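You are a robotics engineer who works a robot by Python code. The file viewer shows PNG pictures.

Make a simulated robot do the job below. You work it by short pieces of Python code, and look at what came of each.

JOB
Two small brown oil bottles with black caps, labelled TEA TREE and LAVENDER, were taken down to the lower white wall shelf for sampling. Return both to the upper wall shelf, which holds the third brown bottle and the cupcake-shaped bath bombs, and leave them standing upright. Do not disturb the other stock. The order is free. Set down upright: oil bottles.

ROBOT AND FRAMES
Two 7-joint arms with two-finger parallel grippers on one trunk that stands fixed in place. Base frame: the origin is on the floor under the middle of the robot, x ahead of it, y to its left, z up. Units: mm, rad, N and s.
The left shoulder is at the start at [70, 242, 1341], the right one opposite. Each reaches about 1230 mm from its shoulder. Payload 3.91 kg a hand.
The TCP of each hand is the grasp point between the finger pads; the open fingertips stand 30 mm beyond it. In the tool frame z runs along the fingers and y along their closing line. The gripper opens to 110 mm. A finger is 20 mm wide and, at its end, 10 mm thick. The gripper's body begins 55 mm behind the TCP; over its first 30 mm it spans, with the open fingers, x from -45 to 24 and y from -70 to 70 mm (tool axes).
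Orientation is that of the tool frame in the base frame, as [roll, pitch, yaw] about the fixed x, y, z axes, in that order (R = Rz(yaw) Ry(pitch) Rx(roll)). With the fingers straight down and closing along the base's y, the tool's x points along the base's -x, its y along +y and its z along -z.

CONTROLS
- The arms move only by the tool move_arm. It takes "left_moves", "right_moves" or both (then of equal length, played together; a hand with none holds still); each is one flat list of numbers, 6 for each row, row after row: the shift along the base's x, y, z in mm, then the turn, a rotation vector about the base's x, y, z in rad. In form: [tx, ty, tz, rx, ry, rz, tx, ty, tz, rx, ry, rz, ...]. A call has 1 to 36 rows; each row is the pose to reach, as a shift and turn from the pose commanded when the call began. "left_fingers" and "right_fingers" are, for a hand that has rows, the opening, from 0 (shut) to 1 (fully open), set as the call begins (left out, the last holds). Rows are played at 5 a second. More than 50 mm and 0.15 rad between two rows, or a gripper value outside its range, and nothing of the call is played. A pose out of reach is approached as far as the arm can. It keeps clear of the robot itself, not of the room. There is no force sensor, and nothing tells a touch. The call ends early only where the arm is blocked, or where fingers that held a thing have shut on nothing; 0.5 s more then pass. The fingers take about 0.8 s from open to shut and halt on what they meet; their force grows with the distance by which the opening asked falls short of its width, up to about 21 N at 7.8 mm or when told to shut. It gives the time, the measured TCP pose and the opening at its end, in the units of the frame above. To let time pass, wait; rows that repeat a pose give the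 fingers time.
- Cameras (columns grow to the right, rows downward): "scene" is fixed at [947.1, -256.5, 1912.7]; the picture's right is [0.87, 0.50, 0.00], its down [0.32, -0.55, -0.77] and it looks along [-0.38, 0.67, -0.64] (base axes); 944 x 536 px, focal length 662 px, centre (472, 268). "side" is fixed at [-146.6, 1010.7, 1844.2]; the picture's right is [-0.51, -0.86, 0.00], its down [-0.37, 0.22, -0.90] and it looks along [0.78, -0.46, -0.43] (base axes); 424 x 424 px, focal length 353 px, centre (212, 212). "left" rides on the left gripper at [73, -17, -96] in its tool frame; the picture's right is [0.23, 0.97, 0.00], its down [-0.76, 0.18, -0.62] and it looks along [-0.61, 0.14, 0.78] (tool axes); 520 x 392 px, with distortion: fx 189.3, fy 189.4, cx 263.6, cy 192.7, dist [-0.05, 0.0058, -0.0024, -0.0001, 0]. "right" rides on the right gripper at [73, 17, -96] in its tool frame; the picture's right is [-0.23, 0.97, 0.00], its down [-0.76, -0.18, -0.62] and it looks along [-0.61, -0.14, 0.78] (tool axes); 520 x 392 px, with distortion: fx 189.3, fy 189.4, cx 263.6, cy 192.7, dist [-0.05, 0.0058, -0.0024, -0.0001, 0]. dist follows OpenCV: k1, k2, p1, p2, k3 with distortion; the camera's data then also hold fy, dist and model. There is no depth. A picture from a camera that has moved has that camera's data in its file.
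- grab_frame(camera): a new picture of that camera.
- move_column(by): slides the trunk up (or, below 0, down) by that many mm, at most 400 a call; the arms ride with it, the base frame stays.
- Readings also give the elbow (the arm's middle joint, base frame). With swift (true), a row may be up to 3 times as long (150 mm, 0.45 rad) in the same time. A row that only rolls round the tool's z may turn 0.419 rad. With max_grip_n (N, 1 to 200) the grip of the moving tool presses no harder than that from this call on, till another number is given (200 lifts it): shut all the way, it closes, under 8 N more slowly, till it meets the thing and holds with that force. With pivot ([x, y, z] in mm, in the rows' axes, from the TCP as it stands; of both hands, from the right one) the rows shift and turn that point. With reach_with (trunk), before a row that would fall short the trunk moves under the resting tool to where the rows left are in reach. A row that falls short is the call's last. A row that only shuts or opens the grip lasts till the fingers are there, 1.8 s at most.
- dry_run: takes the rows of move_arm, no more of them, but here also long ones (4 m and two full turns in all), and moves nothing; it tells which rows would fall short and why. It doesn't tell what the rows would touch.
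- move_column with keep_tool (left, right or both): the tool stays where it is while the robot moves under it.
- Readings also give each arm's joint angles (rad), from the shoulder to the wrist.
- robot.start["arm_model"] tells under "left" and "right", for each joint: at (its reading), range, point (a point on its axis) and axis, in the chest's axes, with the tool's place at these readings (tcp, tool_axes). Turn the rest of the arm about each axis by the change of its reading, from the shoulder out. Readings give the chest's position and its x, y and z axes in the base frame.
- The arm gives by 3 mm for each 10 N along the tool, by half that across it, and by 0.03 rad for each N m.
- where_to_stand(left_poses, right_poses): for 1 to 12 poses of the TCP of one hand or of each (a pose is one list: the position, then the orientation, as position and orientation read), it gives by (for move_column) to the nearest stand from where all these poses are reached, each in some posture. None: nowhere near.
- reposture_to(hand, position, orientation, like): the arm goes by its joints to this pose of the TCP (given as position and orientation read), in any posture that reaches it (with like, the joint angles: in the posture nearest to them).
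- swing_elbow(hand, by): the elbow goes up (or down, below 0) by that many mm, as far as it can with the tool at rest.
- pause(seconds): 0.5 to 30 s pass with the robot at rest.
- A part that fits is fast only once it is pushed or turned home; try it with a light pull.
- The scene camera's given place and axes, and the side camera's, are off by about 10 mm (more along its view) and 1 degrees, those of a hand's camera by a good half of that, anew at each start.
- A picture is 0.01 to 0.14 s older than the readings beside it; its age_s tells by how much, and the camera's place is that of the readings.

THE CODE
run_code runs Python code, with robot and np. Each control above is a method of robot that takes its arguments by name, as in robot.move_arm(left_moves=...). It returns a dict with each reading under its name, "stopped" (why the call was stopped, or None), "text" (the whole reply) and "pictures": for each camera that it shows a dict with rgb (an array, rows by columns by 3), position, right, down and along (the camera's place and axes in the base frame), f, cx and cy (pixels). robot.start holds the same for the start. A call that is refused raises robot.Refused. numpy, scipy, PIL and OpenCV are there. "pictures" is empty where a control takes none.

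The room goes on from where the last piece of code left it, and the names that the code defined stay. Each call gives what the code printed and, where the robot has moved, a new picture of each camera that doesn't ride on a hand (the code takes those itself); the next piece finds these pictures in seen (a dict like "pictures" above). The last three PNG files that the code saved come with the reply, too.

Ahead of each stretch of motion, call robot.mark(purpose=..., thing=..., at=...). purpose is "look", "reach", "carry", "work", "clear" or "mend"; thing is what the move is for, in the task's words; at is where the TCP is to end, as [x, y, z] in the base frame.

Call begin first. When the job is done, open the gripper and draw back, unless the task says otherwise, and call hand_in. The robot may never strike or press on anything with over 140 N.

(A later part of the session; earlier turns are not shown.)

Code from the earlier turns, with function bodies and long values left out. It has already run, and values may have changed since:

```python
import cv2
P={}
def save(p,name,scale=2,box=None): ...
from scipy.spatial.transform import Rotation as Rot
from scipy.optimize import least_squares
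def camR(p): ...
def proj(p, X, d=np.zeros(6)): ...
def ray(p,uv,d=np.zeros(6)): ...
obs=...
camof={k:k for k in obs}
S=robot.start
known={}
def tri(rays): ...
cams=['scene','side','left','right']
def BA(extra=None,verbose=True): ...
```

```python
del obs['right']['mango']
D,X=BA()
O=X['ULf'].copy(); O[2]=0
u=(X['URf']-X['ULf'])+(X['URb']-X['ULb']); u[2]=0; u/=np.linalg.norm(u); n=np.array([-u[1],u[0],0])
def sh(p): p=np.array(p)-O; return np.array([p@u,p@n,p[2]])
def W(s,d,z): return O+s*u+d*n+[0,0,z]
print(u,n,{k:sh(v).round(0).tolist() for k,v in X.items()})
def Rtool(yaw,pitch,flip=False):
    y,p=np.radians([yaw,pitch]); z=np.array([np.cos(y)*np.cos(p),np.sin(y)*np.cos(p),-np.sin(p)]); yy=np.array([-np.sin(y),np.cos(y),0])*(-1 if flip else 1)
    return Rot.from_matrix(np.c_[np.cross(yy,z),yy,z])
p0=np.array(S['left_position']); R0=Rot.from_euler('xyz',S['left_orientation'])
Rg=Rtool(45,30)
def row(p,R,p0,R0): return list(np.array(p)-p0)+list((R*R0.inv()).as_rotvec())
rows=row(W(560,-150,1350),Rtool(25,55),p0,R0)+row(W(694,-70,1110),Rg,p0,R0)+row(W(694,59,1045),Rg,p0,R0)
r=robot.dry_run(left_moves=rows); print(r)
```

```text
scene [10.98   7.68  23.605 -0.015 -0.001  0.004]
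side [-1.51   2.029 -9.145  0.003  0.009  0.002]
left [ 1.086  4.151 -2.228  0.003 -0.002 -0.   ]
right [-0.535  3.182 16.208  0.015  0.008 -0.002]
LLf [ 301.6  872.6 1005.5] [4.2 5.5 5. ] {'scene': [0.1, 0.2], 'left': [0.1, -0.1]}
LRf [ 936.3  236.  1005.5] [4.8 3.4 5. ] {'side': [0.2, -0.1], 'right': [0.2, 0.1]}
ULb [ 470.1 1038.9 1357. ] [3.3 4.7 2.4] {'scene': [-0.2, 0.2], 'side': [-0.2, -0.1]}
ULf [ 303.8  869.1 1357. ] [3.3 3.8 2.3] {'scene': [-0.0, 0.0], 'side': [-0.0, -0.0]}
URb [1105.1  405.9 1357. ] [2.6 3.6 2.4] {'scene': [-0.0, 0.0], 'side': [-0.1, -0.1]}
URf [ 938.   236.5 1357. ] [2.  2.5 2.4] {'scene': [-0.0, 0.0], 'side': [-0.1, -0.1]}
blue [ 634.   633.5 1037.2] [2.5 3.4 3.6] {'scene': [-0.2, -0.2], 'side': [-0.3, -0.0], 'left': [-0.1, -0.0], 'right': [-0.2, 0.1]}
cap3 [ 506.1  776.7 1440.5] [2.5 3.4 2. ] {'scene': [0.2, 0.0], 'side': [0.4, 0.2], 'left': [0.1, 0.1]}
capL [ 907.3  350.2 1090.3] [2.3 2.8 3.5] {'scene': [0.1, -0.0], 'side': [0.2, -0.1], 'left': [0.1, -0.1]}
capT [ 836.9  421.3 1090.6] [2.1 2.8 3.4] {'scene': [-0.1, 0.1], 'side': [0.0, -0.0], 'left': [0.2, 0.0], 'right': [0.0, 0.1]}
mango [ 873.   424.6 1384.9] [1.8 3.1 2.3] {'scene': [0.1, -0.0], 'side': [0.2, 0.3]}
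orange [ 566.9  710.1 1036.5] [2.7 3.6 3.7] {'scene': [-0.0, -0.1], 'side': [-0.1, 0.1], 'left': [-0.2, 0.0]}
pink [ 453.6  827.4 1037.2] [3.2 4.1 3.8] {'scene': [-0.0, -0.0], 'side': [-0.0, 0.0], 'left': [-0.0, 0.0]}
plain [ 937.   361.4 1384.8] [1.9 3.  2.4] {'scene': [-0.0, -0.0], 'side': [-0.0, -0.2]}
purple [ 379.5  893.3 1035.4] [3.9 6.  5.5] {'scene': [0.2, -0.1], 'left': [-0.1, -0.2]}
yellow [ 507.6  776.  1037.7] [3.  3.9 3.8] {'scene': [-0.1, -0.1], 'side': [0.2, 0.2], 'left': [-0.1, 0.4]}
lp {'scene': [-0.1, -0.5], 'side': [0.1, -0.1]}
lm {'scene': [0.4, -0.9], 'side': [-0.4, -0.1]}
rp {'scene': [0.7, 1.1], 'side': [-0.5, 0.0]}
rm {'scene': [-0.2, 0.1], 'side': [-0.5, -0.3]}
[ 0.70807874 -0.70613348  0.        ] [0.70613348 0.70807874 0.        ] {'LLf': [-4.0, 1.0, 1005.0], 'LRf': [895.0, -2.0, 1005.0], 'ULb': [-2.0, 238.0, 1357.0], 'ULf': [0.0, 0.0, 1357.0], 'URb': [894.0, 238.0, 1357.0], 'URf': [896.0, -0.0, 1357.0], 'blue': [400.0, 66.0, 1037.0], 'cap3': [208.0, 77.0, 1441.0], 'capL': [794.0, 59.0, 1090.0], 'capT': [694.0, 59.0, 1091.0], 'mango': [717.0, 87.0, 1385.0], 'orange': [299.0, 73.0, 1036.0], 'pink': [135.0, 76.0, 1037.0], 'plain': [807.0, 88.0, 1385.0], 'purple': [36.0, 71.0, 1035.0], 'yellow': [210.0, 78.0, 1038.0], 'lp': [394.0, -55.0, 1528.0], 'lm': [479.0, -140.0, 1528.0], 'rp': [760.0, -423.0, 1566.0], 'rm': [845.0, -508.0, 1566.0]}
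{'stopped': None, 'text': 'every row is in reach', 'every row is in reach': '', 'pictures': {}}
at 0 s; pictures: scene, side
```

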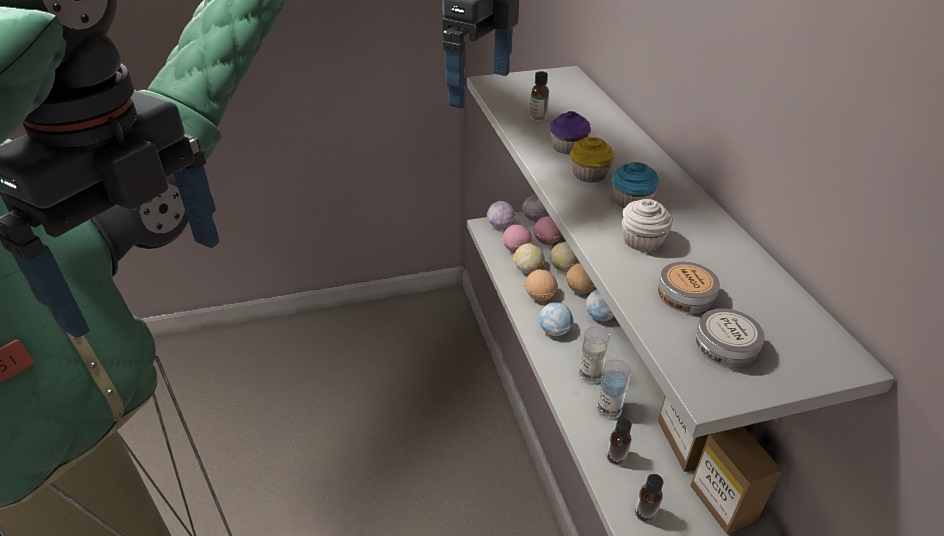

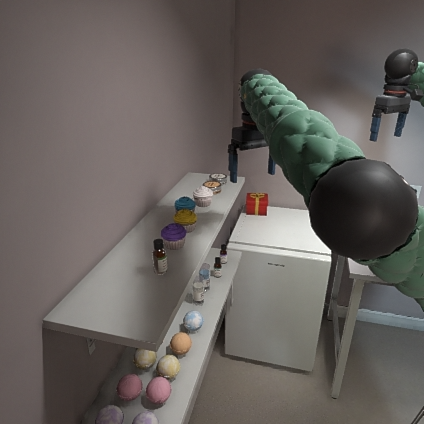

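```python
AM=S['arm_model']; CH=np.array(S['chest position']); CA=np.array(S['chest axes']).T
def fk(q,h='left',ch=None):
    m=AM[h]; R=np.eye(3); t=np.zeros(3); pts=[]; ax=[]
    ch=CH if ch is None else ch
    for i in range(7):
        a=np.array(m['axis'][i]); a/=np.linalg.norm(a); p=np.array(m['point'][i])
        pts.append(R@p+t); ax.append(R@a)
        Ri=Rot.from_rotvec(a*(q[i]-m['at'][i])).as_matrix()
        t=t+R@(p-Ri@p); R=R@Ri
    tcp=R@np.array(m['tcp'])+t; T=R@np.array(m['tool_axes']).T
    return ch+CA@tcp,Rot.from_matrix(CA@T),np.array(pts)@CA.T+ch,np.array(ax)@CA.T
q0=np.array(S['left_joint angles']); f=fk(q0); print(f[0],f[1].as_euler('xyz'),f[2].round())
def ik(q,p,R,h='left',ch=None,it=30):
    q=q.copy(); lim=np.array(AM[h]['range'])
    for _ in range(it):
        t,Rr,pts,ax=fk(q,h,ch); e=np.r_[(p-t)/1000,(R*Rr.inv()).as_rotvec()*.3]
        if np.linalg.norm(e)<1e-4: break
        J=np.r_[np.cross(ax,(t-pts)/1000).T,ax.T*.3]
        q=np.clip(q+J.T@np.linalg.solve(J@J.T+1e-4*np.eye(6),e),lim[:,0],lim[:,1])
    return q,np.linalg.norm(e)*1000
def simu(q,wps,h='left',ch=None,N=12):
    p,R=fk(q,h,ch)[:2]
    for pp,RR in wps:
        for a in np.linspace(0,1,N+1)[1:]:
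            q,e=ik(q,p+(pp-p)*a,Rot.from_rotvec((RR*R.inv()).as_rotvec()*a)*R,h,ch)
        p,R=pp,RR; pts=fk(q,h,ch)[2]
        print('tcp',sh(p).round(),'q',q.round(2),'err',round(e,1),'elbow',pts[3].round(),sh(pts[3]).round(),'wrist',sh(pts[5]).round())
    return q
for yaw,pit in((45,30),(55,25)):
    Rg=Rtool(yaw,pit); print(yaw,pit)
    simu(q0,[(W(520,-170,1450),Rtool(20,65)),(W(620,-150,1250),Rtool(35,40)),(W(694,-70,1110),Rg),(W(694,59,1045),Rg),(W(694,-90,1090),Rg),(W(500,-120,1300),Rg),(W(200,-90,1430),Rg),(W(133,70,1397),Rg),(W(133,-90,1430),Rg),(W(500,-120,1300),Rg),(W(794,-70,1110),Rg),(W(794,59,1045),Rg)])
```

```text
[ 534.27031155  488.06652243 1563.28202141] [ 3.14036956  0.00706597 -3.14046039] [[  70.  156. 1341.]
 [  70.  243. 1341.]
 [  62.  374. 1436.]
 [  76.  674. 1669.]
 [ 228.  632. 1713.]
 [ 533.  488. 1753.]
 [ 533.  488. 1698.]]
45 30
tcp [ 520. -170. 1450.] q [ 0.09  2.3   0.25  2.27  1.93 -1.14  1.16] err 0.0 elbow [  75.  639. 1710.] [   0. -324. 1710.] wrist [ 486. -243. 1622.]
tcp [ 620. -150. 1250.] q [-0.49  2.57  0.33  2.4   1.01 -1.13  2.31] err 0.1 elbow [ 317.  527. 1731.] [ 251. -233. 1731.] wrist [ 595. -293. 1372.]
tcp [ 694.  -70. 1110.] q [-0.99  2.57  0.52  2.12  0.79 -1.45  2.47] err 0.1 elbow [ 476.  522. 1568.] [ 367. -125. 1568.] wrist [ 694. -235. 1205.]
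tcp [ 694.   59. 1045.] q [-1.1   2.53  0.46  1.86  0.69 -1.25  2.4 ] err 0.0 elbow [ 488.  542. 1514.] [ 361. -102. 1514.] wrist [ 694. -106. 1140.]
tcp [ 694.  -90. 1090.] q [-1.05  2.57  0.55  2.13  0.77 -1.5   2.5 ] err 0.1 elbow [ 487.  521. 1546.] [ 376. -117. 1546.] wrist [ 694. -255. 1185.]
tcp [ 500. -120. 1300.] q [-0.35  2.16  0.31  2.51  0.86 -1.54  2.13] err 0.0 elbow [ 208.  686. 1620.] [  61. -197. 1620.] wrist [ 500. -285. 1395.]
tcp [ 200.  -90. 1430.] q [ 0.95  2.41 -0.78  2.49  1.05 -1.    1.42] err 0.0 elbow [-225.  625. 1587.] [-202. -547. 1587.] wrist [ 200. -255. 1525.]
tcp [ 133.   70. 1397.] q [ 0.89  2.26 -0.93  2.16  0.95 -0.82  1.29] err 0.0 elbow [-164.  680. 1560.] [-197. -465. 1560.] wrist [ 133.  -95. 1492.]
tcp [ 133.  -90. 1430.] q [ 1.01  2.53 -0.91  2.45  1.08 -0.84  1.3 ] err 0.0 elbow [-278.  577. 1586.] [-206. -618. 1586.] wrist [ 133. -255. 1525.]
tcp [ 500. -120. 1300.] q [-0.44  2.04  0.45  2.51  0.83 -1.65  2.04] err 0.1 elbow [ 211.  717. 1562.] [  41. -173. 1562.] wrist [ 500. -285. 1395.]
tcp [ 794.  -70. 1110.] q [-1.15  2.57  0.78  1.94  0.81 -1.55  2.32] err 24.4 elbow [ 508.  515. 1507.] [ 394. -106. 1507.] wrist [ 788. -222. 1220.]
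tcp [ 794.   59. 1045.] q [-1.15  2.57  0.61  1.69  0.76 -1.28  2.3 ] err 66.4 elbow [ 507.  519. 1502.] [ 391. -104. 1502.] wrist [ 777.  -77. 1185.]
55 25
tcp [ 520. -170. 1450.] q [ 0.09  2.3   0.25  2.27  1.93 -1.14  1.16] err 0.0 elbow [  75.  639. 1710.] [   0. -324. 1710.] wrist [ 486. -243. 1622.]
tcp [ 620. -150. 1250.] q [-0.49  2.57  0.33  2.4   1.01 -1.13  2.31] err 0.1 elbow [ 317.  527. 1731.] [ 251. -233. 1731.] wrist [ 595. -293. 1372.]
tcp [ 694.  -70. 1110.] q [-1.08  2.57  0.61  2.06  0.85 -1.66  2.52] err 0.1 elbow [ 495.  519. 1534.] [ 382. -113. 1534.] wrist [ 724. -240. 1190.]
tcp [ 694.   59. 1045.] q [-1.15  2.57  0.5   1.81  0.77 -1.43  2.46] err 3.3 elbow [ 506.  522. 1500.] [ 388. -102. 1500.] wrist [ 723. -109. 1128.]
tcp [ 694.  -90. 1090.] q [-1.14  2.57  0.65  2.08  0.83 -1.71  2.55] err 0.1 elbow [ 505.  518. 1510.] [ 390. -106. 1510.] wrist [ 724. -260. 1170.]
tcp [ 500. -120. 1300.] q [-0.53  2.15  0.49  2.48  0.87 -1.8   2.22] err 0.0 elbow [ 254.  687. 1591.] [  93. -164. 1591.] wrist [ 530. -290. 1380.]
tcp [ 200.  -90. 1430.] q [-0.36  1.14  1.17  2.51  0.63 -2.    0.89] err 3.5 elbow [  15.  748. 1152.] [-119. -290. 1152.] wrist [ 229. -257. 1511.]
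tcp [ 133.   70. 1397.] q [-0.41  1.08  1.12  2.2   0.52 -1.64  0.73] err 0.0 elbow [  -4.  735. 1126.] [-123. -313. 1126.] wrist [ 163. -100. 1477.]
tcp [ 133.  -90. 1430.] q [-0.37  1.02  1.32  2.49  0.65 -1.95  0.7 ] err 0.0 elbow [ -12.  722. 1103.] [-120. -327. 1103.] wrist [ 163. -260. 1510.]
tcp [ 500. -120. 1300.] q [-0.69  2.02  0.7   2.48  0.8  -1.92  2.11] err 0.0 elbow [ 257.  718. 1521.] [  73. -140. 1521.] wrist [ 530. -290. 1380.]
tcp [ 794.  -70. 1110.] q [-1.15  2.57  0.8   1.88  0.87 -1.72  2.41] err 70.9 elbow [ 508.  515. 1508.] [ 395. -106. 1508.] wrist [ 803. -201. 1233.]
tcp [ 794.   59. 1045.] q [-1.15  2.57  0.64  1.64  0.82 -1.46  2.38] err 113.6 elbow [ 508.  519. 1503.] [ 392. -104. 1503.] wrist [ 790.  -60. 1203.]
at 0 s; pictures: none, as the robot has not moved
```

```python
lim=np.array(AM['left']['range']); rng=np.random.default_rng(0)
def sols(p,R,N=60,ch=None):
    out=[]
    for _ in range(N):
        q,e=ik(rng.uniform(lim[:,0],lim[:,1]),p,R,ch=ch,it=40)
        if e<.5: out.append((np.minimum(q-lim[:,0],lim[:,1]-q).min(),q,fk(q,ch=ch)[2][3]))
    return sorted(out,key=lambda a:a[2][2])
for flip,pit in((False,30),(True,20)):
  for nm,p,yaw in(('pickT',W(694,59,1045),35),('place',W(133,70,1397),50)):
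    print(flip,nm)
    ss=[s for s in sols(p,Rtool(yaw,pit,flip),80) if s[0]>.1]
    for m,q,e in ss[::max(1,len(ss)//10)]: print('  ',round(m,2),q.round(2),e.round(),sh(e).round())
```

```text
False pickT
   0.32 [ 0.39 -0.08  0.23  1.89 -0.48 -1.23  0.25] [308. 209. 855.] [ 469. -465.  855.]
   0.27 [ 0.4  -0.13  0.27  1.89 -0.5  -1.21  0.19] [313. 181. 860.] [ 493. -481.  860.]
   0.56 [ 0.4   0.5  -0.26  1.89 -0.2  -1.45  0.85] [289. 494. 913.] [ 254. -276.  913.]
   0.52 [ 0.56  0.78 -0.6   1.89 -0.02 -1.49  1.18] [ 307.  608. 1018.] [ 186. -183. 1018.]
   0.52 [ 0.61  0.83 -0.69  1.89  0.02 -1.49  1.25] [ 313.  627. 1045.] [ 178. -165. 1045.]
   0.52 [ 0.68  0.88 -0.79  1.89  0.06 -1.48  1.32] [ 319.  642. 1072.] [ 172. -150. 1072.]
   0.54 [ 0.88  0.97 -1.08  1.89  0.15 -1.47  1.49] [ 338.  670. 1144.] [ 165. -116. 1144.]
   0.58 [ 1.2   1.02 -1.49  1.89  0.25 -1.43  1.67] [ 364.  684. 1229.] [ 173.  -89. 1229.]
   0.59 [ 1.3   1.02 -1.61  1.89  0.28 -1.41  1.73] [ 372.  685. 1254.] [ 178.  -83. 1254.]
   0.6 [ 1.3   1.02 -1.62  1.89  0.28 -1.41  1.73] [ 372.  685. 1256.] [ 179.  -82. 1256.]
   0.25 [ 1.83  0.89 -2.32  1.89  0.43 -1.29  2.07] [ 426.  646. 1408.] [ 244.  -72. 1408.]
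   0.15 [ 1.9   0.85 -2.42  1.89 -2.68  1.26 -1.01] [ 436.  631. 1435.] [ 262.  -75. 1435.]
False place
   0.14 [ 0.18  0.88  0.89  2.17  0.41 -1.87  0.31] [ 152.  678. 1029.] [  27. -242. 1029.]
   0.11 [ 2.86  2.08 -2.05  2.17  0.62 -1.7   0.6 ] [  21.  730. 1109.] [-102. -299. 1109.]
   0.34 [-0.41  1.09  1.16  2.17 -2.48  1.66 -2.48] [  -4.  737. 1132.] [-125. -311. 1132.]
   0.34 [-0.5   1.1   1.21  2.17  0.68 -1.63  0.7 ] [ -20.  741. 1149.] [-139. -319. 1149.]
   0.16 [-0.99  1.15  1.52  2.17  0.78 -1.47  0.87] [ -86.  751. 1237.] [-193. -359. 1237.]
   0.34 [ 1.89  2.   -1.44  2.17  0.82 -1.39  0.95] [-112.  750. 1287.] [-210. -378. 1287.]
   0.34 [ 1.74  2.01 -1.35  2.17  0.84 -1.34  1.  ] [-124.  748. 1316.] [-218. -388. 1316.]
   0.34 [ 1.27  2.09 -1.07  2.17  0.9  -1.15  1.17] [-154.  728. 1430.] [-225. -423. 1430.]
   0.34 [ 1.02  2.17 -0.96  2.17 -2.22  1.02 -1.86] [-159.  706. 1505.] [-212. -442. 1505.]
   0.34 [ 0.91  2.22 -0.92  2.17 -2.22  0.95 -1.8 ] [-156.  691. 1544.] [-200. -451. 1544.]
   0.16 [ 0.58  2.4  -0.85  2.17  0.88 -0.71  1.6 ] [-119.  627. 1673.] [-129. -471. 1673.]
True pickT
   0.29 [ 0.32  0.03  0.12  1.9  -0.52 -1.09 -2.71] [273. 264. 839.] [ 405. -450.  839.]
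   0.27 [ 0.32  0.01  0.14  1.9  -0.52 -1.08 -2.74] [275. 253. 839.] [ 414. -457.  839.]
   0.25 [ 0.32 -0.01  0.15  1.9   2.61  1.07  0.38] [276. 242. 840.] [ 423. -463.  840.]
   0.22 [0.31 0.12 0.05 1.9  2.64 1.14 0.52] [268. 311. 841.] [ 369. -420.  841.]
   0.2 [ 0.31  0.19 -0.    1.9   2.66  1.18  0.59] [266. 344. 846.] [ 344. -399.  846.]
   0.2 [ 0.31  0.19 -0.01  1.9   2.66  1.18  0.59] [266. 345. 846.] [ 344. -398.  846.]
   0.48 [ 0.31  0.22 -0.03  1.9  -0.47 -1.19 -2.52] [265. 360. 849.] [ 333. -388.  849.]
   0.18 [ 0.31  0.27 -0.07  1.9   2.69  1.21  0.67] [265. 383. 855.] [ 315. -371.  855.]
   0.17 [ 0.31  0.27 -0.07  1.9   2.69  1.22  0.68] [265. 387. 856.] [ 313. -369.  856.]
   0.6 [ 0.51  0.77 -0.61  1.9  -0.22 -1.41 -1.91] [ 294.  605. 1005.] [ 180. -195. 1005.]
   0.59 [ 0.52  0.79 -0.63  1.9  -0.21 -1.41 -1.89] [ 295.  609. 1012.] [ 177. -190. 1012.]
   0.56 [ 1.56  0.97 -2.01  1.9   0.16 -1.44 -1.17] [ 403.  670. 1320.] [ 211.  -71. 1320.]
   0.52 [ 1.58  0.96 -2.05  1.9   0.17 -1.43 -1.15] [ 406.  668. 1329.] [ 215.  -70. 1329.]
   0.35 [ 1.71  0.92 -2.22  1.9   0.22 -1.41 -1.06] [ 423.  653. 1368.] [ 237.  -69. 1368.]
True place
   0.24 [ 0.82  0.39  0.95  2.22 -0.11 -1.77  2.67] [ 443.  475. 1023.] [ 377. -181. 1023.]
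   0.3 [-0.34  1.01  1.1   2.22  0.5  -1.53 -2.52] [  -2.  718. 1091.] [-110. -323. 1091.]
   0.3 [-0.62  1.07  1.26  2.22  0.56 -1.44 -2.38] [ -55.  734. 1148.] [-158. -349. 1148.]
   0.3 [-0.72  1.08  1.31  2.22 -2.57  1.42  0.81] [ -69.  737. 1167.] [-170. -357. 1167.]
   0.12 [-1.03  1.11  1.5   2.22  0.61 -1.33 -2.2 ] [-108.  743. 1231.] [-202. -381. 1231.]
   0.3 [ 1.8   2.04 -1.44  2.22  0.64 -1.24 -2.08] [-137.  742. 1297.] [-222. -402. 1297.]
   0.3 [ 1.59  2.06 -1.31  2.22  0.65 -1.18 -1.99] [-152.  737. 1347.] [-229. -415. 1347.]
   0.3 [ 1.49  2.07 -1.26  2.22 -2.49  1.15  1.2 ] [-157.  734. 1371.] [-231. -422. 1371.]
   0.3 [ 1.81 -0.03  1.45  2.22 -0.62 -1.32  1.62] [ 596.  262. 1472.] [ 635. -224. 1472.]
   0.29 [ 0.82  2.27 -0.95  2.22  0.61 -0.88 -1.52] [-154.  675. 1578.] [-188. -461. 1578.]
   0.3 [ 2.29 -0.02  1.75  2.22  2.49  1.01 -1.97] [ 483.  269. 1692.] [ 550. -298. 1692.]
at 0 s; pictures: none, as the robot has not moved
```

```python
Rg=Rtool(38,25); zg=Rg.apply([0,0,1])
gT=W(694,59,1043)
toolpts=np.array([[x,y,30] for x in(-10,10) for y in(-65,65)]+[[x,y,z] for x in(-45,24) for y in(-75,75) for z in(-55,-110)]+[[100,-17,-80],[100,-17,-125],[-70,0,-80]])
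for back in(170,230):
    pre=gT-back*zg
    qa,e=ik(np.array([0.15,0.3,0,2.15,-0.3,-1.35,0.6]),pre,Rg); print(back,sh(pre).round(),qa.round(2),e)
    for a in np.linspace(0,1,11):
        t,R,pts,ax=fk(q0+(qa-q0)*a); T=np.array([sh(x) for x in t+R.apply(toolpts)])
        v=(pre-p0)/np.linalg.norm(pre-p0); dev=np.linalg.norm(np.cross(t-p0,v))
        print(round(a,1),sh(t).round(),'maxd',T[:,1].max().round(),'dev',dev.round(),'wrist',sh(pts[5]).round(),'elb',sh(pts[3]).round(),'z',R.apply([0,0,1]).round(2))
```

```text
170 [ 675.  -94. 1115.] [ 0.27  0.19 -0.16  2.22 -0.55 -1.6   0.6 ] 0.00023668419013818094
0.0 [ 432. -107. 1563.] maxd -23.0 dev 10.0 wrist [ 431. -108. 1753.] elb [ -23. -300. 1669.] z [ 0.01  0.   -1.  ]
0.1 [ 393.  -38. 1489.] maxd 39.0 dev 92.0 wrist [ 389.  -60. 1678.] elb [ -61. -256. 1576.] z [ 0.1   0.06 -0.99]
0.2 [ 373.   15. 1407.] maxd 85.0 dev 170.0 wrist [ 364.  -26. 1592.] elb [ -80. -223. 1473.] z [ 0.18  0.12 -0.98]
0.3 [ 372.   53. 1324.] maxd 113.0 dev 224.0 wrist [ 359.   -8. 1503.] elb [ -81. -203. 1366.] z [ 0.27  0.18 -0.94]
0.4 [ 390.   73. 1245.] maxd 130.0 dev 254.0 wrist [ 372.   -7. 1417.] elb [ -63. -195. 1258.] z [ 0.36  0.23 -0.9 ]
0.5 [ 424.   78. 1178.] maxd 134.0 dev 257.0 wrist [ 401.  -21. 1339.] elb [ -28. -201. 1154.] z [ 0.45  0.28 -0.85]
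0.6 [ 471.   67. 1126.] maxd 122.0 dev 237.0 wrist [ 443.  -50. 1273.] elb [  24. -221. 1059.] z [ 0.54  0.33 -0.77]
0.7 [ 526.   42. 1093.] maxd 95.0 dev 197.0 wrist [ 494.  -92. 1224.] elb [  90. -253.  977.] z [ 0.61  0.38 -0.69]
0.8 [ 582.    5. 1081.] maxd 55.0 dev 140.0 wrist [ 549. -143. 1195.] elb [ 166. -297.  912.] z [ 0.67  0.43 -0.6 ]
0.9 [ 634.  -41. 1089.] maxd 4.0 dev 72.0 wrist [ 604. -202. 1185.] elb [ 250. -351.  865.] z [ 0.71  0.49 -0.51]
1.0 [ 675.  -94. 1115.] maxd -55.0 dev 0.0 wrist [ 654. -265. 1195.] elb [ 336. -415.  838.] z [ 0.71  0.56 -0.42]
230 [ 668. -148. 1140.] [ 0.27  0.17 -0.22  2.32 -0.61 -1.7   0.57] 0.0020562424018858746
0.0 [ 432. -107. 1563.] maxd -23.0 dev 10.0 wrist [ 431. -108. 1753.] elb [ -23. -300. 1669.] z [ 0.01  0.   -1.  ]
0.1 [ 392.  -41. 1483.] maxd 37.0 dev 97.0 wrist [ 390.  -61. 1672.] elb [ -61. -255. 1575.] z [ 0.08  0.07 -0.99]
0.2 [ 371.    9. 1396.] maxd 79.0 dev 179.0 wrist [ 369.  -31. 1581.] elb [ -80. -222. 1470.] z [ 0.16  0.14 -0.98]
0.3 [ 372.   40. 1309.] maxd 103.0 dev 236.0 wrist [ 367.  -19. 1490.] elb [ -81. -202. 1361.] z [ 0.24  0.2  -0.95]
0.4 [ 394.   54. 1230.] maxd 113.0 dev 266.0 wrist [ 384.  -24. 1403.] elb [ -62. -195. 1252.] z [ 0.33  0.26 -0.91]
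0.5 [ 432.   52. 1165.] maxd 110.0 dev 268.0 wrist [ 415.  -47. 1327.] elb [ -25. -202. 1147.] z [ 0.42  0.31 -0.85]
0.6 [ 482.   33. 1118.] maxd 90.0 dev 245.0 wrist [ 459.  -83. 1266.] elb [  28. -223. 1052.] z [ 0.52  0.35 -0.78]
0.7 [ 537.    2. 1092.] maxd 56.0 dev 201.0 wrist [ 508. -132. 1224.] elb [  96. -258.  970.] z [ 0.6   0.39 -0.69]
0.8 [ 591.  -41. 1089.] maxd 10.0 dev 141.0 wrist [ 560. -190. 1203.] elb [ 174. -304.  905.] z [ 0.67  0.44 -0.6 ]
0.9 [ 637.  -92. 1106.] maxd -46.0 dev 72.0 wrist [ 607. -254. 1202.] elb [ 258. -361.  859.] z [ 0.71  0.49 -0.5 ]
1.0 [ 668. -148. 1140.] maxd -109.0 dev 0.0 wrist [ 647. -319. 1220.] elb [ 346. -426.  835.] z [ 0.71  0.56 -0.42]
at 0 s; pictures: none, as the robot has not moved
```

```python
from scipy.optimize import minimize
Msh=np.array([u,n,[0,0,1]])
def shs(Pn): return (Pn-O)@Msh.T
def boxd(Pn,lo,hi):
    q=np.maximum(lo-Pn,Pn-hi); return np.linalg.norm(np.maximum(q,0),axis=1)+np.minimum(q.max(1),0)
boxes=[(np.array([0,0,1337]),np.array([896,240,1357])),(np.array([185,35,1357]),np.array([850,240,1441])),(np.array([0,0,985]),np.array([896,240,1005])),(np.array([0,35,1005]),np.array([896,240,1110])),(np.array([-2000,240,0]),np.array([3000,400,3000]))]
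def body(q,ch=None):
    t,R,pts,ax=fk(q,ch=ch); a=np.linspace(0,1,8)[:,None]
    Pn=np.r_[t+R.apply(toolpts),pts[3]+(pts[5]-pts[3])*a]+[10,4,-5]; rad=np.r_[np.zeros(len(toolpts)),np.linspace(70,50,8)]
    return t,R,pts,Pn,rad
def clear(q,ch=None):
    t,R,pts,Pn,rad=body(q,ch); Q=shs(Pn)
    c=min((boxd(Q,*b)-rad).min() for b in boxes)
    cr=(boxd(Pn,np.array([440,-110,1560]),np.array([620,55,1850]))-rad).min()
    cb=(boxd(Pn,np.array([-200,-190,0]),np.array([230,190,1600]))-rad).min()
    return t,R,c,cr,cb
pre=gT-150*zg
qpre,_=ik(np.array([0.27,0.25,-0.1,2.15,-0.5,-1.5,0.6]),pre,Rg); print(qpre.round(2))
def pathinfo(qs,qe,N=9):
    L=[clear(qs+(qe-qs)*a) for a in np.linspace(0,1,N)]
    T=np.array([l[0] for l in L]); v=T[-1]-T[0]; al=np.clip((T-T[0])@v/(v@v),0,1); dev=np.linalg.norm(T-T[0]-al[:,None]*v,axis=1)
    return T,L[-1][1],np.array([l[2:] for l in L]),dev
def cost(qe):
    T,R,C,dev=pathinfo(q0,qe)
    J=np.linalg.norm(np.diff(T,axis=0),axis=1).sum()+np.linalg.norm(T[-1]-pre)+120*(R*Rg.inv()).magnitude()+40*np.sum((qe-qpre)**2)
    J+=.3*(np.maximum(np.array([65,90,50])-C,0)**2).sum()+.3*(np.maximum(dev-160,0)**2).sum()+.3*max(min(T[0,2],T[-1,2])-T[:,2].min()-20,0)**2
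    return J
bnds=[(l+.12,h-.12) for l,h in lim]; bnds[1]=(0,1.0)
for qi in([0,.6,.3,2.35,0,-1.6,.5],[-.3,.9,.2,2.35,.5,-1.6,.8]):
    s=minimize(cost,qi,bounds=bnds,method='L-BFGS-B',options=dict(maxiter=40))
    T,R,C,dev=pathinfo(q0,s.x); print(s.fun,s.x.round(2),np.degrees((R*Rg.inv()).magnitude()),R.apply([0,0,1]).round(2)); print(np.c_[shs(T),C,dev].round())
```

```text
[ 0.28  0.2  -0.15  2.18 -0.53 -1.56  0.6 ]
842.1744958894833 [ 0.72  0.78  0.52  2.34  0.56 -1.89  0.26] 19.939403940218558 [ 0.91  0.37 -0.21]
[[ 432. -107. 1563.  118.  362.  356.    0.]
 [ 397.  -83. 1549.   93.  396.  375.    7.]
 [ 374.  -62. 1536.   75.  422.  381.   11.]
 [ 360.  -44. 1528.   63.  440.  389.   14.]
 [ 352.  -29. 1524.   62.  452.  384.   15.]
 [ 348.  -19. 1525.   66.  459.  375.   15.]
 [ 345.  -15. 1529.   71.  462.  364.   13.]
 [ 341.  -16. 1533.   73.  462.  351.    8.]
 [ 336.  -22. 1534.   69.  451.  335.    0.]]
831.0489551331038 [ 0.6   1.    0.52  2.39  1.02 -1.89  0.74] 26.87930611206818 [ 0.91  0.14 -0.38]
[[ 432. -107. 1563.  118.  362.  356.    0.]
 [ 405.  -98. 1547.  100.  384.  365.    4.]
 [ 386.  -90. 1532.   84.  400.  363.    6.]
 [ 375.  -84. 1520.   72.  411.  359.   10.]
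 [ 370.  -79. 1513.   65.  417.  356.   13.]
 [ 368.  -78. 1509.   63.  418.  343.   16.]
 [ 367.  -79. 1509.   63.  415.  329.   14.]
 [ 367.  -84. 1512.   67.  410.  315.    9.]
 [ 365.  -91. 1517.   75.  403.  300.    0.]]
at 0 s; pictures: none, as the robot has not moved
```

```python
def cost(qe):
    T,R,C,dev=pathinfo(q0,qe)
    J=np.linalg.norm(np.diff(T,axis=0),axis=1).sum()+np.linalg.norm(T[-1]-pre)+120*(R*Rg.inv()).magnitude()+60*np.sum((qe-qpre)**2)
    J+=.1*(np.maximum(np.array([90,90,50])-C,0)**2).sum()+.1*(np.maximum(dev-160,0)**2).sum()+.1*max(min(T[0,2],T[-1,2])-T[:,2].min()-20,0)**2
    return J/1000
bnds[3]=(1,2.42)
best=[]
for qi in([.7,.7,.5,2.35,.5,-1.8,.3],[.8,.2,.4,2.35,0,-1.8,.3],[.5,.5,.7,2.4,0,-1.8,.3]):
    s=minimize(cost,qi,bounds=bnds,method='SLSQP',options=dict(maxiter=60))
    T,R,C,dev=pathinfo(q0,s.x); print(s.fun,s.x.round(2),np.degrees((R*Rg.inv()).magnitude()),R.apply([0,0,1]).round(2),R.apply([0,1,0]).round(2),sh(fk(s.x)[2][3]).round()); print(np.c_[shs(T),C,dev].round()); best.append(s)
```

```text
0.9539783190727361 [ 0.66  1.    0.55  2.42  0.96 -1.89  0.62] 26.128387239786136 [ 0.94  0.2  -0.27] [-0.24  0.96 -0.13] [  85. -143. 1141.]
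[[ 432. -107. 1563.  118.  362.  356.    0.]
 [ 404.  -99. 1551.  103.  382.  364.   11.]
 [ 385.  -93. 1540.   92.  396.  356.   21.]
 [ 373.  -88. 1533.   86.  406.  351.   28.]
 [ 365.  -85. 1530.   84.  411.  346.   31.]
 [ 361.  -86. 1532.   85.  414.  331.   29.]
 [ 357.  -89. 1536.   90.  415.  316.   23.]
 [ 351.  -95. 1543.   99.  411.  301.   13.]
 [ 344. -105. 1550.  100.  405.  287.    0.]]
0.9665365000924965 [ 0.74  0.85  0.54  2.34  0.6  -1.89  0.31] 20.573512235938814 [ 0.9   0.39 -0.17] [-0.41  0.91 -0.06] [ 163. -132. 1109.]
[[ 432. -107. 1563.  118.  362.  356.    0.]
 [ 398.  -87. 1554.   99.  393.  372.   10.]
 [ 374.  -68. 1546.   87.  417.  375.   19.]
 [ 358.  -52. 1543.   81.  435.  380.   24.]
 [ 347.  -39. 1544.   83.  448.  376.   26.]
 [ 338.  -31. 1549.   91.  457.  367.   25.]
 [ 330.  -27. 1556.   90.  462.  356.   20.]
 [ 320.  -29. 1563.   92.  465.  344.   11.]
 [ 308.  -35. 1565.   87.  461.  331.    0.]]
0.9539782727112689 [ 0.65  1.    0.55  2.42  0.96 -1.89  0.62] 26.065468610608548 [ 0.94  0.2  -0.27] [-0.24  0.96 -0.13] [  85. -143. 1141.]
[[ 432. -107. 1563.  118.  362.  356.    0.]
 [ 404.  -99. 1551.  103.  382.  364.   11.]
 [ 385.  -93. 1540.   92.  396.  356.   21.]
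 [ 373.  -88. 1533.   86.  406.  351.   28.]
 [ 365.  -85. 1530.   84.  411.  346.   31.]
 [ 361.  -85. 1532.   85.  414.  331.   29.]
 [ 357.  -89. 1537.   90.  415.  316.   23.]
 [ 351.  -95. 1543.   99.  411.  301.   13.]
 [ 343. -105. 1550.  100.  406.  287.    0.]]
at 0 s; pictures: none, as the robot has not moved
```

```python
qA=np.array([0.72,0.8,0.55,2.40,0.62,-1.88,0.36])
T,RA,C,dev=pathinfo(q0,qA,13); print(np.c_[shs(T),C,dev].round(),RA.apply([0,0,1]).round(2),RA.apply([0,1,0]).round(2))
Rp=Rtool(52,25)
q=simu(qA,[(W(540,-105,1470),Rtool(30,17)),(W(660,-120,1320),Rtool(35,22)),(pre,Rg),(gT,Rg),(W(680,-80,1110),Rg),(W(660,-95,1330),Rg),(W(540,-70,1460),Rtool(40,25)),(W(330,-35,1480),Rtool(46,25)),(W(150,-20,1450),Rp),(W(133,72,1395),Rp),(W(150,-30,1450),Rp),(W(330,-45,1480),Rtool(46,25)),(W(600,-90,1430),Rtool(40,25)),(W(750,-110,1270),Rg),(W(777,-76,1106),Rg),(W(794,59,1043),Rg)])
```

```text
[[ 432. -107. 1563.  118.  362.  356.    0.]
 [ 409.  -95. 1554.  103.  382.  368.    6.]
 [ 391.  -83. 1545.   90.  399.  370.   13.]
 [ 378.  -73. 1538.   81.  412.  370.   19.]
 [ 368.  -63. 1532.   73.  422.  372.   24.]
 [ 362.  -56. 1529.   69.  430.  373.   28.]
 [ 357.  -50. 1529.   69.  436.  365.   30.]
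 [ 354.  -46. 1531.   72.  439.  357.   30.]
 [ 351.  -44. 1535.   76.  442.  349.   27.]
 [ 347.  -44. 1539.   81.  443.  340.   23.]
 [ 342.  -47. 1544.   85.  443.  330.   17.]
 [ 336.  -52. 1547.   87.  439.  320.    9.]
 [ 329.  -58. 1549.   81.  434.  309.    0.]] [ 0.93  0.34 -0.15] [-0.36  0.93 -0.1 ]
tcp [ 540. -105. 1470.] q [ 0.96  0.95 -0.32  2.43  0.36 -2.01  0.89] err 6.5 elbow [ 357.  674. 1183.] [ 175. -100. 1183.] wrist [ 493. -280. 1526.]
tcp [ 660. -120. 1320.] q [ 1.15  0.95 -0.97  2.34  0.27 -2.01  1.36] err 5.5 elbow [ 391.  663. 1222.] [ 207.  -85. 1222.] wrist [ 629. -293. 1391.]
tcp [ 677.  -76. 1106.] q [ 0.91  0.96 -1.13  2.18  0.06 -1.81  1.56] err 0.0 elbow [ 348.  665. 1145.] [ 175. -114. 1145.] wrist [ 656. -247. 1187.]
tcp [ 694.   59. 1043.] q [ 0.9   0.96 -1.13  1.89  0.05 -1.51  1.55] err 0.0 elbow [ 345.  666. 1143.] [ 173. -115. 1143.] wrist [ 673. -112. 1123.]
tcp [ 680.  -80. 1110.] q [ 0.91  0.95 -1.13  2.19  0.06 -1.83  1.56] err 0.0 elbow [ 351.  662. 1144.] [ 180. -113. 1144.] wrist [ 659. -251. 1190.]
tcp [ 660.  -95. 1330.] q [ 1.24  0.97 -1.02  2.28  0.37 -2.01  1.4 ] err 5.7 elbow [ 391.  670. 1250.] [ 203.  -80. 1250.] wrist [ 639. -266. 1410.]
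tcp [ 540.  -70. 1460.] q [ 1.44  1.19 -0.93  2.32  0.64 -2.    1.3 ] err 0.0 elbow [ 299.  734. 1333.] [  92.  -99. 1333.] wrist [ 525. -242. 1540.]
tcp [ 330.  -35. 1480.] q [ 1.41  1.69 -0.86  2.37  0.84 -1.72  1.24] err 0.0 elbow [  36.  783. 1371.] [-128. -250. 1371.] wrist [ 333. -207. 1560.]
tcp [ 150.  -20. 1450.] q [ 1.46  2.11 -1.04  2.35  0.88 -1.37  1.17] err 0.0 elbow [-177.  723. 1386.] [-237. -443. 1386.] wrist [ 171. -191. 1530.]
tcp [ 133.   72. 1395.] q [ 1.43  2.06 -1.19  2.2   0.75 -1.21  1.19] err 0.1 elbow [-147.  737. 1385.] [-226. -412. 1385.] wrist [ 154.  -99. 1475.]
tcp [ 150.  -30. 1450.] q [ 1.47  2.12 -1.04  2.37  0.89 -1.38  1.17] err 0.0 elbow [-183.  720. 1386.] [-239. -449. 1386.] wrist [ 171. -201. 1530.]
tcp [ 330.  -45. 1480.] q [ 1.4   1.7  -0.84  2.39  0.85 -1.73  1.25] err 0.0 elbow [  34.  782. 1372.] [-130. -252. 1372.] wrist [ 333. -217. 1560.]
tcp [ 600.  -90. 1430.] q [ 1.59  1.1  -1.2   2.3   0.64 -2.01  1.45] err 2.8 elbow [ 344.  710. 1361.] [ 141.  -84. 1361.] wrist [ 585. -262. 1510.]
tcp [ 750. -110. 1270.] q [ 1.44  0.85 -1.4   2.16  0.4  -1.97  1.64] err 0.0 elbow [ 453.  624. 1297.] [ 279.  -68. 1297.] wrist [ 729. -281. 1350.]
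tcp [ 777.  -76. 1106.] q [ 1.28  0.82 -1.53  2.01  0.22 -1.81  1.76] err 0.0 elbow [ 451.  611. 1228.] [ 286.  -79. 1228.] wrist [ 756. -247. 1186.]
tcp [ 794.   59. 1043.] q [ 1.25  0.82 -1.54  1.72  0.18 -1.51  1.73] err 0.0 elbow [ 446.  613. 1217.] [ 282.  -81. 1217.] wrist [ 773. -112. 1123.]
at 0 s; pictures: none, as the robot has not moved
```

```python
CH0=np.array(S['chest position']); CH=CH0+[0,0,130]
PIT=20
Rg=Rtool(32,PIT); zg=Rg.apply([0,0,1]); pre=gT-150*zg+[0,0,15]; Rp=Rtool(49,PIT)
qpre,_=ik(np.array([0.27,0.1,-0.1,2.0,-0.5,-1.1,0.4]),pre,Rg); print(qpre.round(2))
def job(qA):
    return simu(qA,[(W(560,-85,1450),Rtool(22,PIT)),(W(650,-110,1320),Rtool(22,PIT)),(pre,Rg),(gT,Rg),(W(665,-70,1100),Rg),(W(640,-85,1330),Rtool(22,PIT)),(W(540,-50,1460),Rtool(25,PIT)),(W(330,-10,1485),Rtool(40,PIT)),(W(150,-10,1455),Rp),(W(133,68,1395),Rp),(W(140,-20,1440),Rp),(W(330,-15,1485),Rtool(40,PIT)),(W(600,-80,1440),Rtool(20,PIT)),(W(730,-110,1270),Rtool(22,PIT)),(pre+100*u,Rg),(gT+100*u,Rg)])
for q2max in(0.6,0.3):
    bnds[1]=(0,q2max)
    s=minimize(cost,[.7,q2max,.4,2.35,0.2,-1.7,.3],bounds=bnds,method='SLSQP',options=dict(maxiter=60))
    T,R,C,dev=pathinfo(q0,s.x); print(s.fun,s.x.round(2),np.degrees((R*Rg.inv()).magnitude()),R.apply([0,0,1]).round(2),R.apply([0,1,0]).round(2),sh(fk(s.x)[2][3]).round()); print(np.c_[shs(T),C,dev].round()); job(s.x)
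```

```text
[ 0.04  0.04 -0.01  2.11 -0.59 -1.09  0.56]
0.8776597191752483 [ 0.49  0.52  0.48  2.42  0.26 -1.57  0.24] 17.319884098602397 [ 0.91  0.41 -0.08] [-0.42  0.9  -0.09] [ 250. -236. 1078.]
[[ 432. -107. 1693.  231.  362.  390.    0.]
 [ 405.  -70. 1653.  185.  401.  405.   21.]
 [ 394.  -39. 1617.  146.  426.  414.   27.]
 [ 395.  -15. 1589.  121.  440.  415.   24.]
 [ 403.    1. 1570.  103.  444.  404.   20.]
 [ 412.   10. 1561.   90.  441.  389.   21.]
 [ 418.   11. 1558.   89.  434.  369.   23.]
 [ 417.    5. 1556.   96.  422.  341.   16.]
 [ 409.   -9. 1552.   88.  395.  282.    0.]]
tcp [ 560.  -85. 1450.] q [ 0.48  0.42  0.09  2.46  0.02 -1.79  0.34] err 0.0 elbow [ 330.  465. 1050.] [ 304. -268. 1050.] wrist [ 490. -249. 1515.]
tcp [ 650. -110. 1320.] q [ 0.29  0.31 -0.11  2.38 -0.24 -1.55  0.47] err 0.0 elbow [252. 406. 987.] [ 290. -365.  987.] wrist [ 580. -274. 1385.]
tcp [ 662.  -78. 1109.] q [ 0.05  0.24 -0.14  2.11 -0.56 -1.2   0.75] err 0.0 elbow [135. 365. 947.] [ 236. -476.  947.] wrist [ 622. -252. 1174.]
tcp [ 694.   59. 1043.] q [ 0.2   0.28 -0.1   1.76 -0.51 -0.99  0.83] err 0.0 elbow [209. 390. 968.] [ 271. -406.  968.] wrist [ 654. -115. 1108.]
tcp [ 665.  -70. 1100.] q [ 0.06  0.24 -0.14  2.08 -0.56 -1.18  0.76] err 0.0 elbow [137. 366. 947.] [ 237. -474.  947.] wrist [ 625. -244. 1165.]
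tcp [ 640.  -85. 1330.] q [ 0.31  0.35 -0.07  2.35 -0.18 -1.54  0.46] err 0.0 elbow [259. 425. 997.] [ 282. -346.  997.] wrist [ 570. -249. 1395.]
tcp [ 540.  -50. 1460.] q [ 0.49  0.46  0.13  2.41  0.04 -1.78  0.35] err 0.0 elbow [ 330.  489. 1064.] [ 287. -251. 1064.] wrist [ 479. -218. 1525.]
tcp [ 330.  -10. 1485.] q [ 0.36  0.59  0.55  2.44  0.14 -1.83  0.26] err 0.0 elbow [ 255.  558. 1071.] [ 185. -255. 1071.] wrist [ 314. -188. 1550.]
tcp [ 150.  -10. 1455.] q [ 0.18  0.55  0.98  2.42  0.25 -1.73  0.1 ] err 0.0 elbow [ 172.  552. 1038.] [ 131. -318. 1038.] wrist [ 162. -188. 1520.]
tcp [ 133.   68. 1395.] q [ 0.15  0.49  0.97  2.25  0.22 -1.51  0.06] err 0.1 elbow [ 161.  525. 1018.] [ 141. -344. 1018.] wrist [ 145. -110. 1460.]
tcp [ 140.  -20. 1440.] q [ 0.15  0.52  1.02  2.44  0.27 -1.71  0.08] err 0.1 elbow [ 158.  537. 1025.] [ 131. -338. 1025.] wrist [ 152. -198. 1505.]
tcp [ 330.  -15. 1485.] q [ 0.36  0.59  0.55  2.45  0.14 -1.83  0.27] err 0.0 elbow [ 253.  559. 1071.] [ 183. -255. 1071.] wrist [ 314. -193. 1550.]
tcp [ 600.  -80. 1440.] q [ 0.49  0.42  0.02  2.41  0.01 -1.74  0.38] err 0.0 elbow [ 337.  462. 1053.] [ 311. -265. 1053.] wrist [ 524. -242. 1505.]
tcp [ 730. -110. 1270.] q [ 0.31  0.28 -0.24  2.23 -0.36 -1.46  0.57] err 0.0 elbow [265. 381. 984.] [ 317. -373.  984.] wrist [ 660. -274. 1335.]
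tcp [ 762.  -78. 1109.] q [ 0.21  0.21 -0.28  1.96 -0.64 -1.26  0.84] err 0.0 elbow [215. 343. 958.] [ 309. -435.  958.] wrist [ 722. -252. 1174.]
tcp [ 794.   59. 1043.] q [ 0.35  0.24 -0.24  1.61 -0.59 -1.03  0.93] err 0.0 elbow [283. 365. 988.] [ 341. -372.  988.] wrist [ 754. -115. 1108.]
0.8836761247982204 [ 0.56  0.3   0.51  2.42  0.12 -1.47  0.04] 21.494886512931505 [0.89 0.45 0.01] [-0.45  0.89 -0.09] [ 363. -273. 1054.]
[[ 432. -107. 1693.  231.  362.  390.    0.]
 [ 404.  -65. 1651.  181.  406.  408.   27.]
 [ 395.  -30. 1614.  142.  434.  419.   36.]
 [ 400.   -4. 1587.  120.  448.  422.   34.]
 [ 412.   13. 1570.   96.  450.  411.   30.]
 [ 423.   22. 1563.   88.  444.  394.   31.]
 [ 430.   21. 1561.   91.  433.  365.   30.]
 [ 429.   12. 1558.   98.  417.  291.   21.]
 [ 423.   -5. 1548.   87.  378.  206.    0.]]
tcp [ 560.  -85. 1450.] q [ 0.51  0.19  0.19  2.46 -0.1  -1.79  0.08] err 0.0 elbow [ 362.  350. 1027.] [ 408. -326. 1027.] wrist [ 490. -249. 1515.]
tcp [ 650. -110. 1320.] q [ 0.28  0.07  0.02  2.38 -0.3  -1.48  0.22] err 0.0 elbow [253. 284. 962.] [ 378. -450.  962.] wrist [ 580. -274. 1385.]
tcp [ 662.  -78. 1109.] q [ 0.04 -0.01  0.02  2.11 -0.59 -1.06  0.51] err 0.0 elbow [128. 239. 932.] [ 321. -570.  932.] wrist [ 622. -252. 1174.]
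tcp [ 694.   59. 1043.] q [ 0.2   0.07  0.09  1.76 -0.54 -0.88  0.58] err 0.0 elbow [212. 284. 950.] [ 348. -479.  950.] wrist [ 654. -115. 1108.]
tcp [ 665.  -70. 1100.] q [ 0.04 -0.01  0.03  2.08 -0.59 -1.04  0.52] err 0.0 elbow [131. 241. 932.] [ 321. -567.  932.] wrist [ 625. -244. 1165.]
tcp [ 640.  -85. 1330.] q [ 0.31  0.11  0.06  2.35 -0.25 -1.48  0.21] err 0.0 elbow [267. 305. 970.] [ 372. -425.  970.] wrist [ 570. -249. 1395.]
tcp [ 540.  -50. 1460.] q [ 0.54  0.24  0.23  2.41 -0.08 -1.77  0.1 ] err 0.0 elbow [ 369.  378. 1039.] [ 393. -302. 1039.] wrist [ 479. -218. 1525.]
tcp [ 330.  -10. 1485.] q [ 0.5   0.4   0.59  2.44  0.01 -1.84  0.01] err 0.0 elbow [ 332.  471. 1055.] [ 301. -262. 1055.] wrist [ 314. -188. 1550.]
tcp [ 150.  -10. 1455.] q [ 0.37  0.44  0.98  2.42  0.15 -1.78 -0.12] err 0.0 elbow [ 263.  500. 1035.] [ 232. -290. 1035.] wrist [ 162. -188. 1520.]
tcp [ 133.   68. 1395.] q [ 0.33  0.38  1.    2.25  0.15 -1.55 -0.15] err 0.1 elbow [ 250.  474. 1015.] [ 241. -318. 1015.] wrist [ 145. -110. 1460.]
tcp [ 140.  -20. 1440.] q [ 0.34  0.41  1.03  2.44  0.18 -1.76 -0.13] err 0.1 elbow [ 251.  488. 1023.] [ 231. -307. 1023.] wrist [ 152. -198. 1505.]
tcp [ 330.  -15. 1485.] q [ 0.5   0.4   0.59  2.45  0.01 -1.85  0.02] err 0.0 elbow [ 331.  472. 1054.] [ 300. -263. 1054.] wrist [ 314. -193. 1550.]
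tcp [ 600.  -80. 1440.] q [ 0.51  0.18  0.13  2.41 -0.11 -1.73  0.12] err 0.0 elbow [ 362.  345. 1025.] [ 411. -330. 1025.] wrist [ 524. -242. 1505.]
tcp [ 730. -110. 1270.] q [ 0.27  0.04 -0.1   2.23 -0.42 -1.36  0.33] err 0.0 elbow [250. 262. 960.] [ 391. -468.  960.] wrist [ 660. -274. 1335.]
tcp [ 762.  -78. 1109.] q [ 0.16 -0.03 -0.1   1.96 -0.71 -1.1   0.62] err 0.0 elbow [195. 225. 944.] [ 377. -533.  944.] wrist [ 722. -252. 1174.]
tcp [ 794.   59. 1043.] q [ 0.32  0.05 -0.03  1.61 -0.66 -0.91  0.72] err 0.0 elbow [275. 268. 970.] [ 404. -446.  970.] wrist [ 754. -115. 1108.]
at 0 s; pictures: none, as the robot has not moved
```

```python
qA=np.array([0.53,0.52,0.46,2.42,0.28,-1.68,0.30])
T,RA,C,dev=pathinfo(q0,qA,13); print(C.min(0),sh(T[-1]),RA.apply([0,0,1]).round(2),RA.apply([0,1,0]).round(2))
assert C[:,0].min()>75
def show(r):
    global last; last=r
    print('t',r['time'],'stop',r['stopped'],'tcp',r['left_position'],sh(r['left_position']).round(1),'ori',r['left_orientation'],'grip',r['left_grip_width'],'\n q',r['left_joint angles'],'elbow',sh(r['left_elbow']).round(),'chest',r['chest position'])
robot.mark(purpose='reach',thing='TEA TREE oil bottle',at=gT.round().tolist())
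r=robot.move_column(by=130); show(r)
if r['stopped'] is None and abs(r['chest position'][2]-CH[2])<10 and np.abs(np.array(r['left_joint angles'])-q0).max()<.05:
    pA=T[-1]+[8,4,-4]
    r=robot.reposture_to(hand='left',position=pA.tolist(),orientation=RA.as_euler('xyz').tolist(),like=qA.tolist()); show(r); print(r['text'])
```

```text
[ 81.30907339 361.90403357 287.49990275] [ 416.54917169  -16.48910119 1551.34312785] [ 0.91  0.39 -0.16] [-0.41  0.9  -0.14]
t 2.2 stop None tcp [545.8, 492.2, 1686.7] [ 437.5  -96.  1686.7] ori [-3.139, -0.001, -3.14] grip 110.0 
 q [0.091, 2.199, 0.3, 1.899, 2.293, -1.684, 0.443] elbow [ -25. -298. 1799.] chest [10.0, 3.4, 1469.9]
t 6.5 stop None tcp [593.6, 567.6, 1548.1] [ 418.1   -8.9 1548.1] ori [-2.413, 1.346, -1.994] grip 110.0 
 q [0.73, 1.885, -0.571, 2.423, 0.442, -1.056, 1.695] elbow [-144. -292. 1604.] chest [9.6, 4.0, 1469.9]
time: 6.5
left_position: [593.6, 567.6, 1548.1]
left_orientation: [-2.413, 1.346, -1.994]
left_grip_width: 110.0
left_joint angles: [0.73, 1.885, -0.571, 2.423, 0.442, -1.056, 1.695]
left_elbow: [-4.8, 764.2, 1603.8]
right_position: [543.3, -26.4, 1725.4]
right_orientation: [3.141, -0.002, 3.139]
right_grip_width: 109.8
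right_joint angles: [1.998, 0.508, -1.143, 1.873, -0.972, 2.009, -1.553]
right_elbow: [509.0, -474.0, 1686.8]
trunk travel left (down, up): [-916.0, 24.0]
chest position: [9.6, 4.0, 1469.9]
chest axes: [[1.0, -0.0001, -0.0063], [0.0, 1.0, -0.0031], [0.0063, 0.0031, 1.0]]
at 6 s; pictures: scene, side
```

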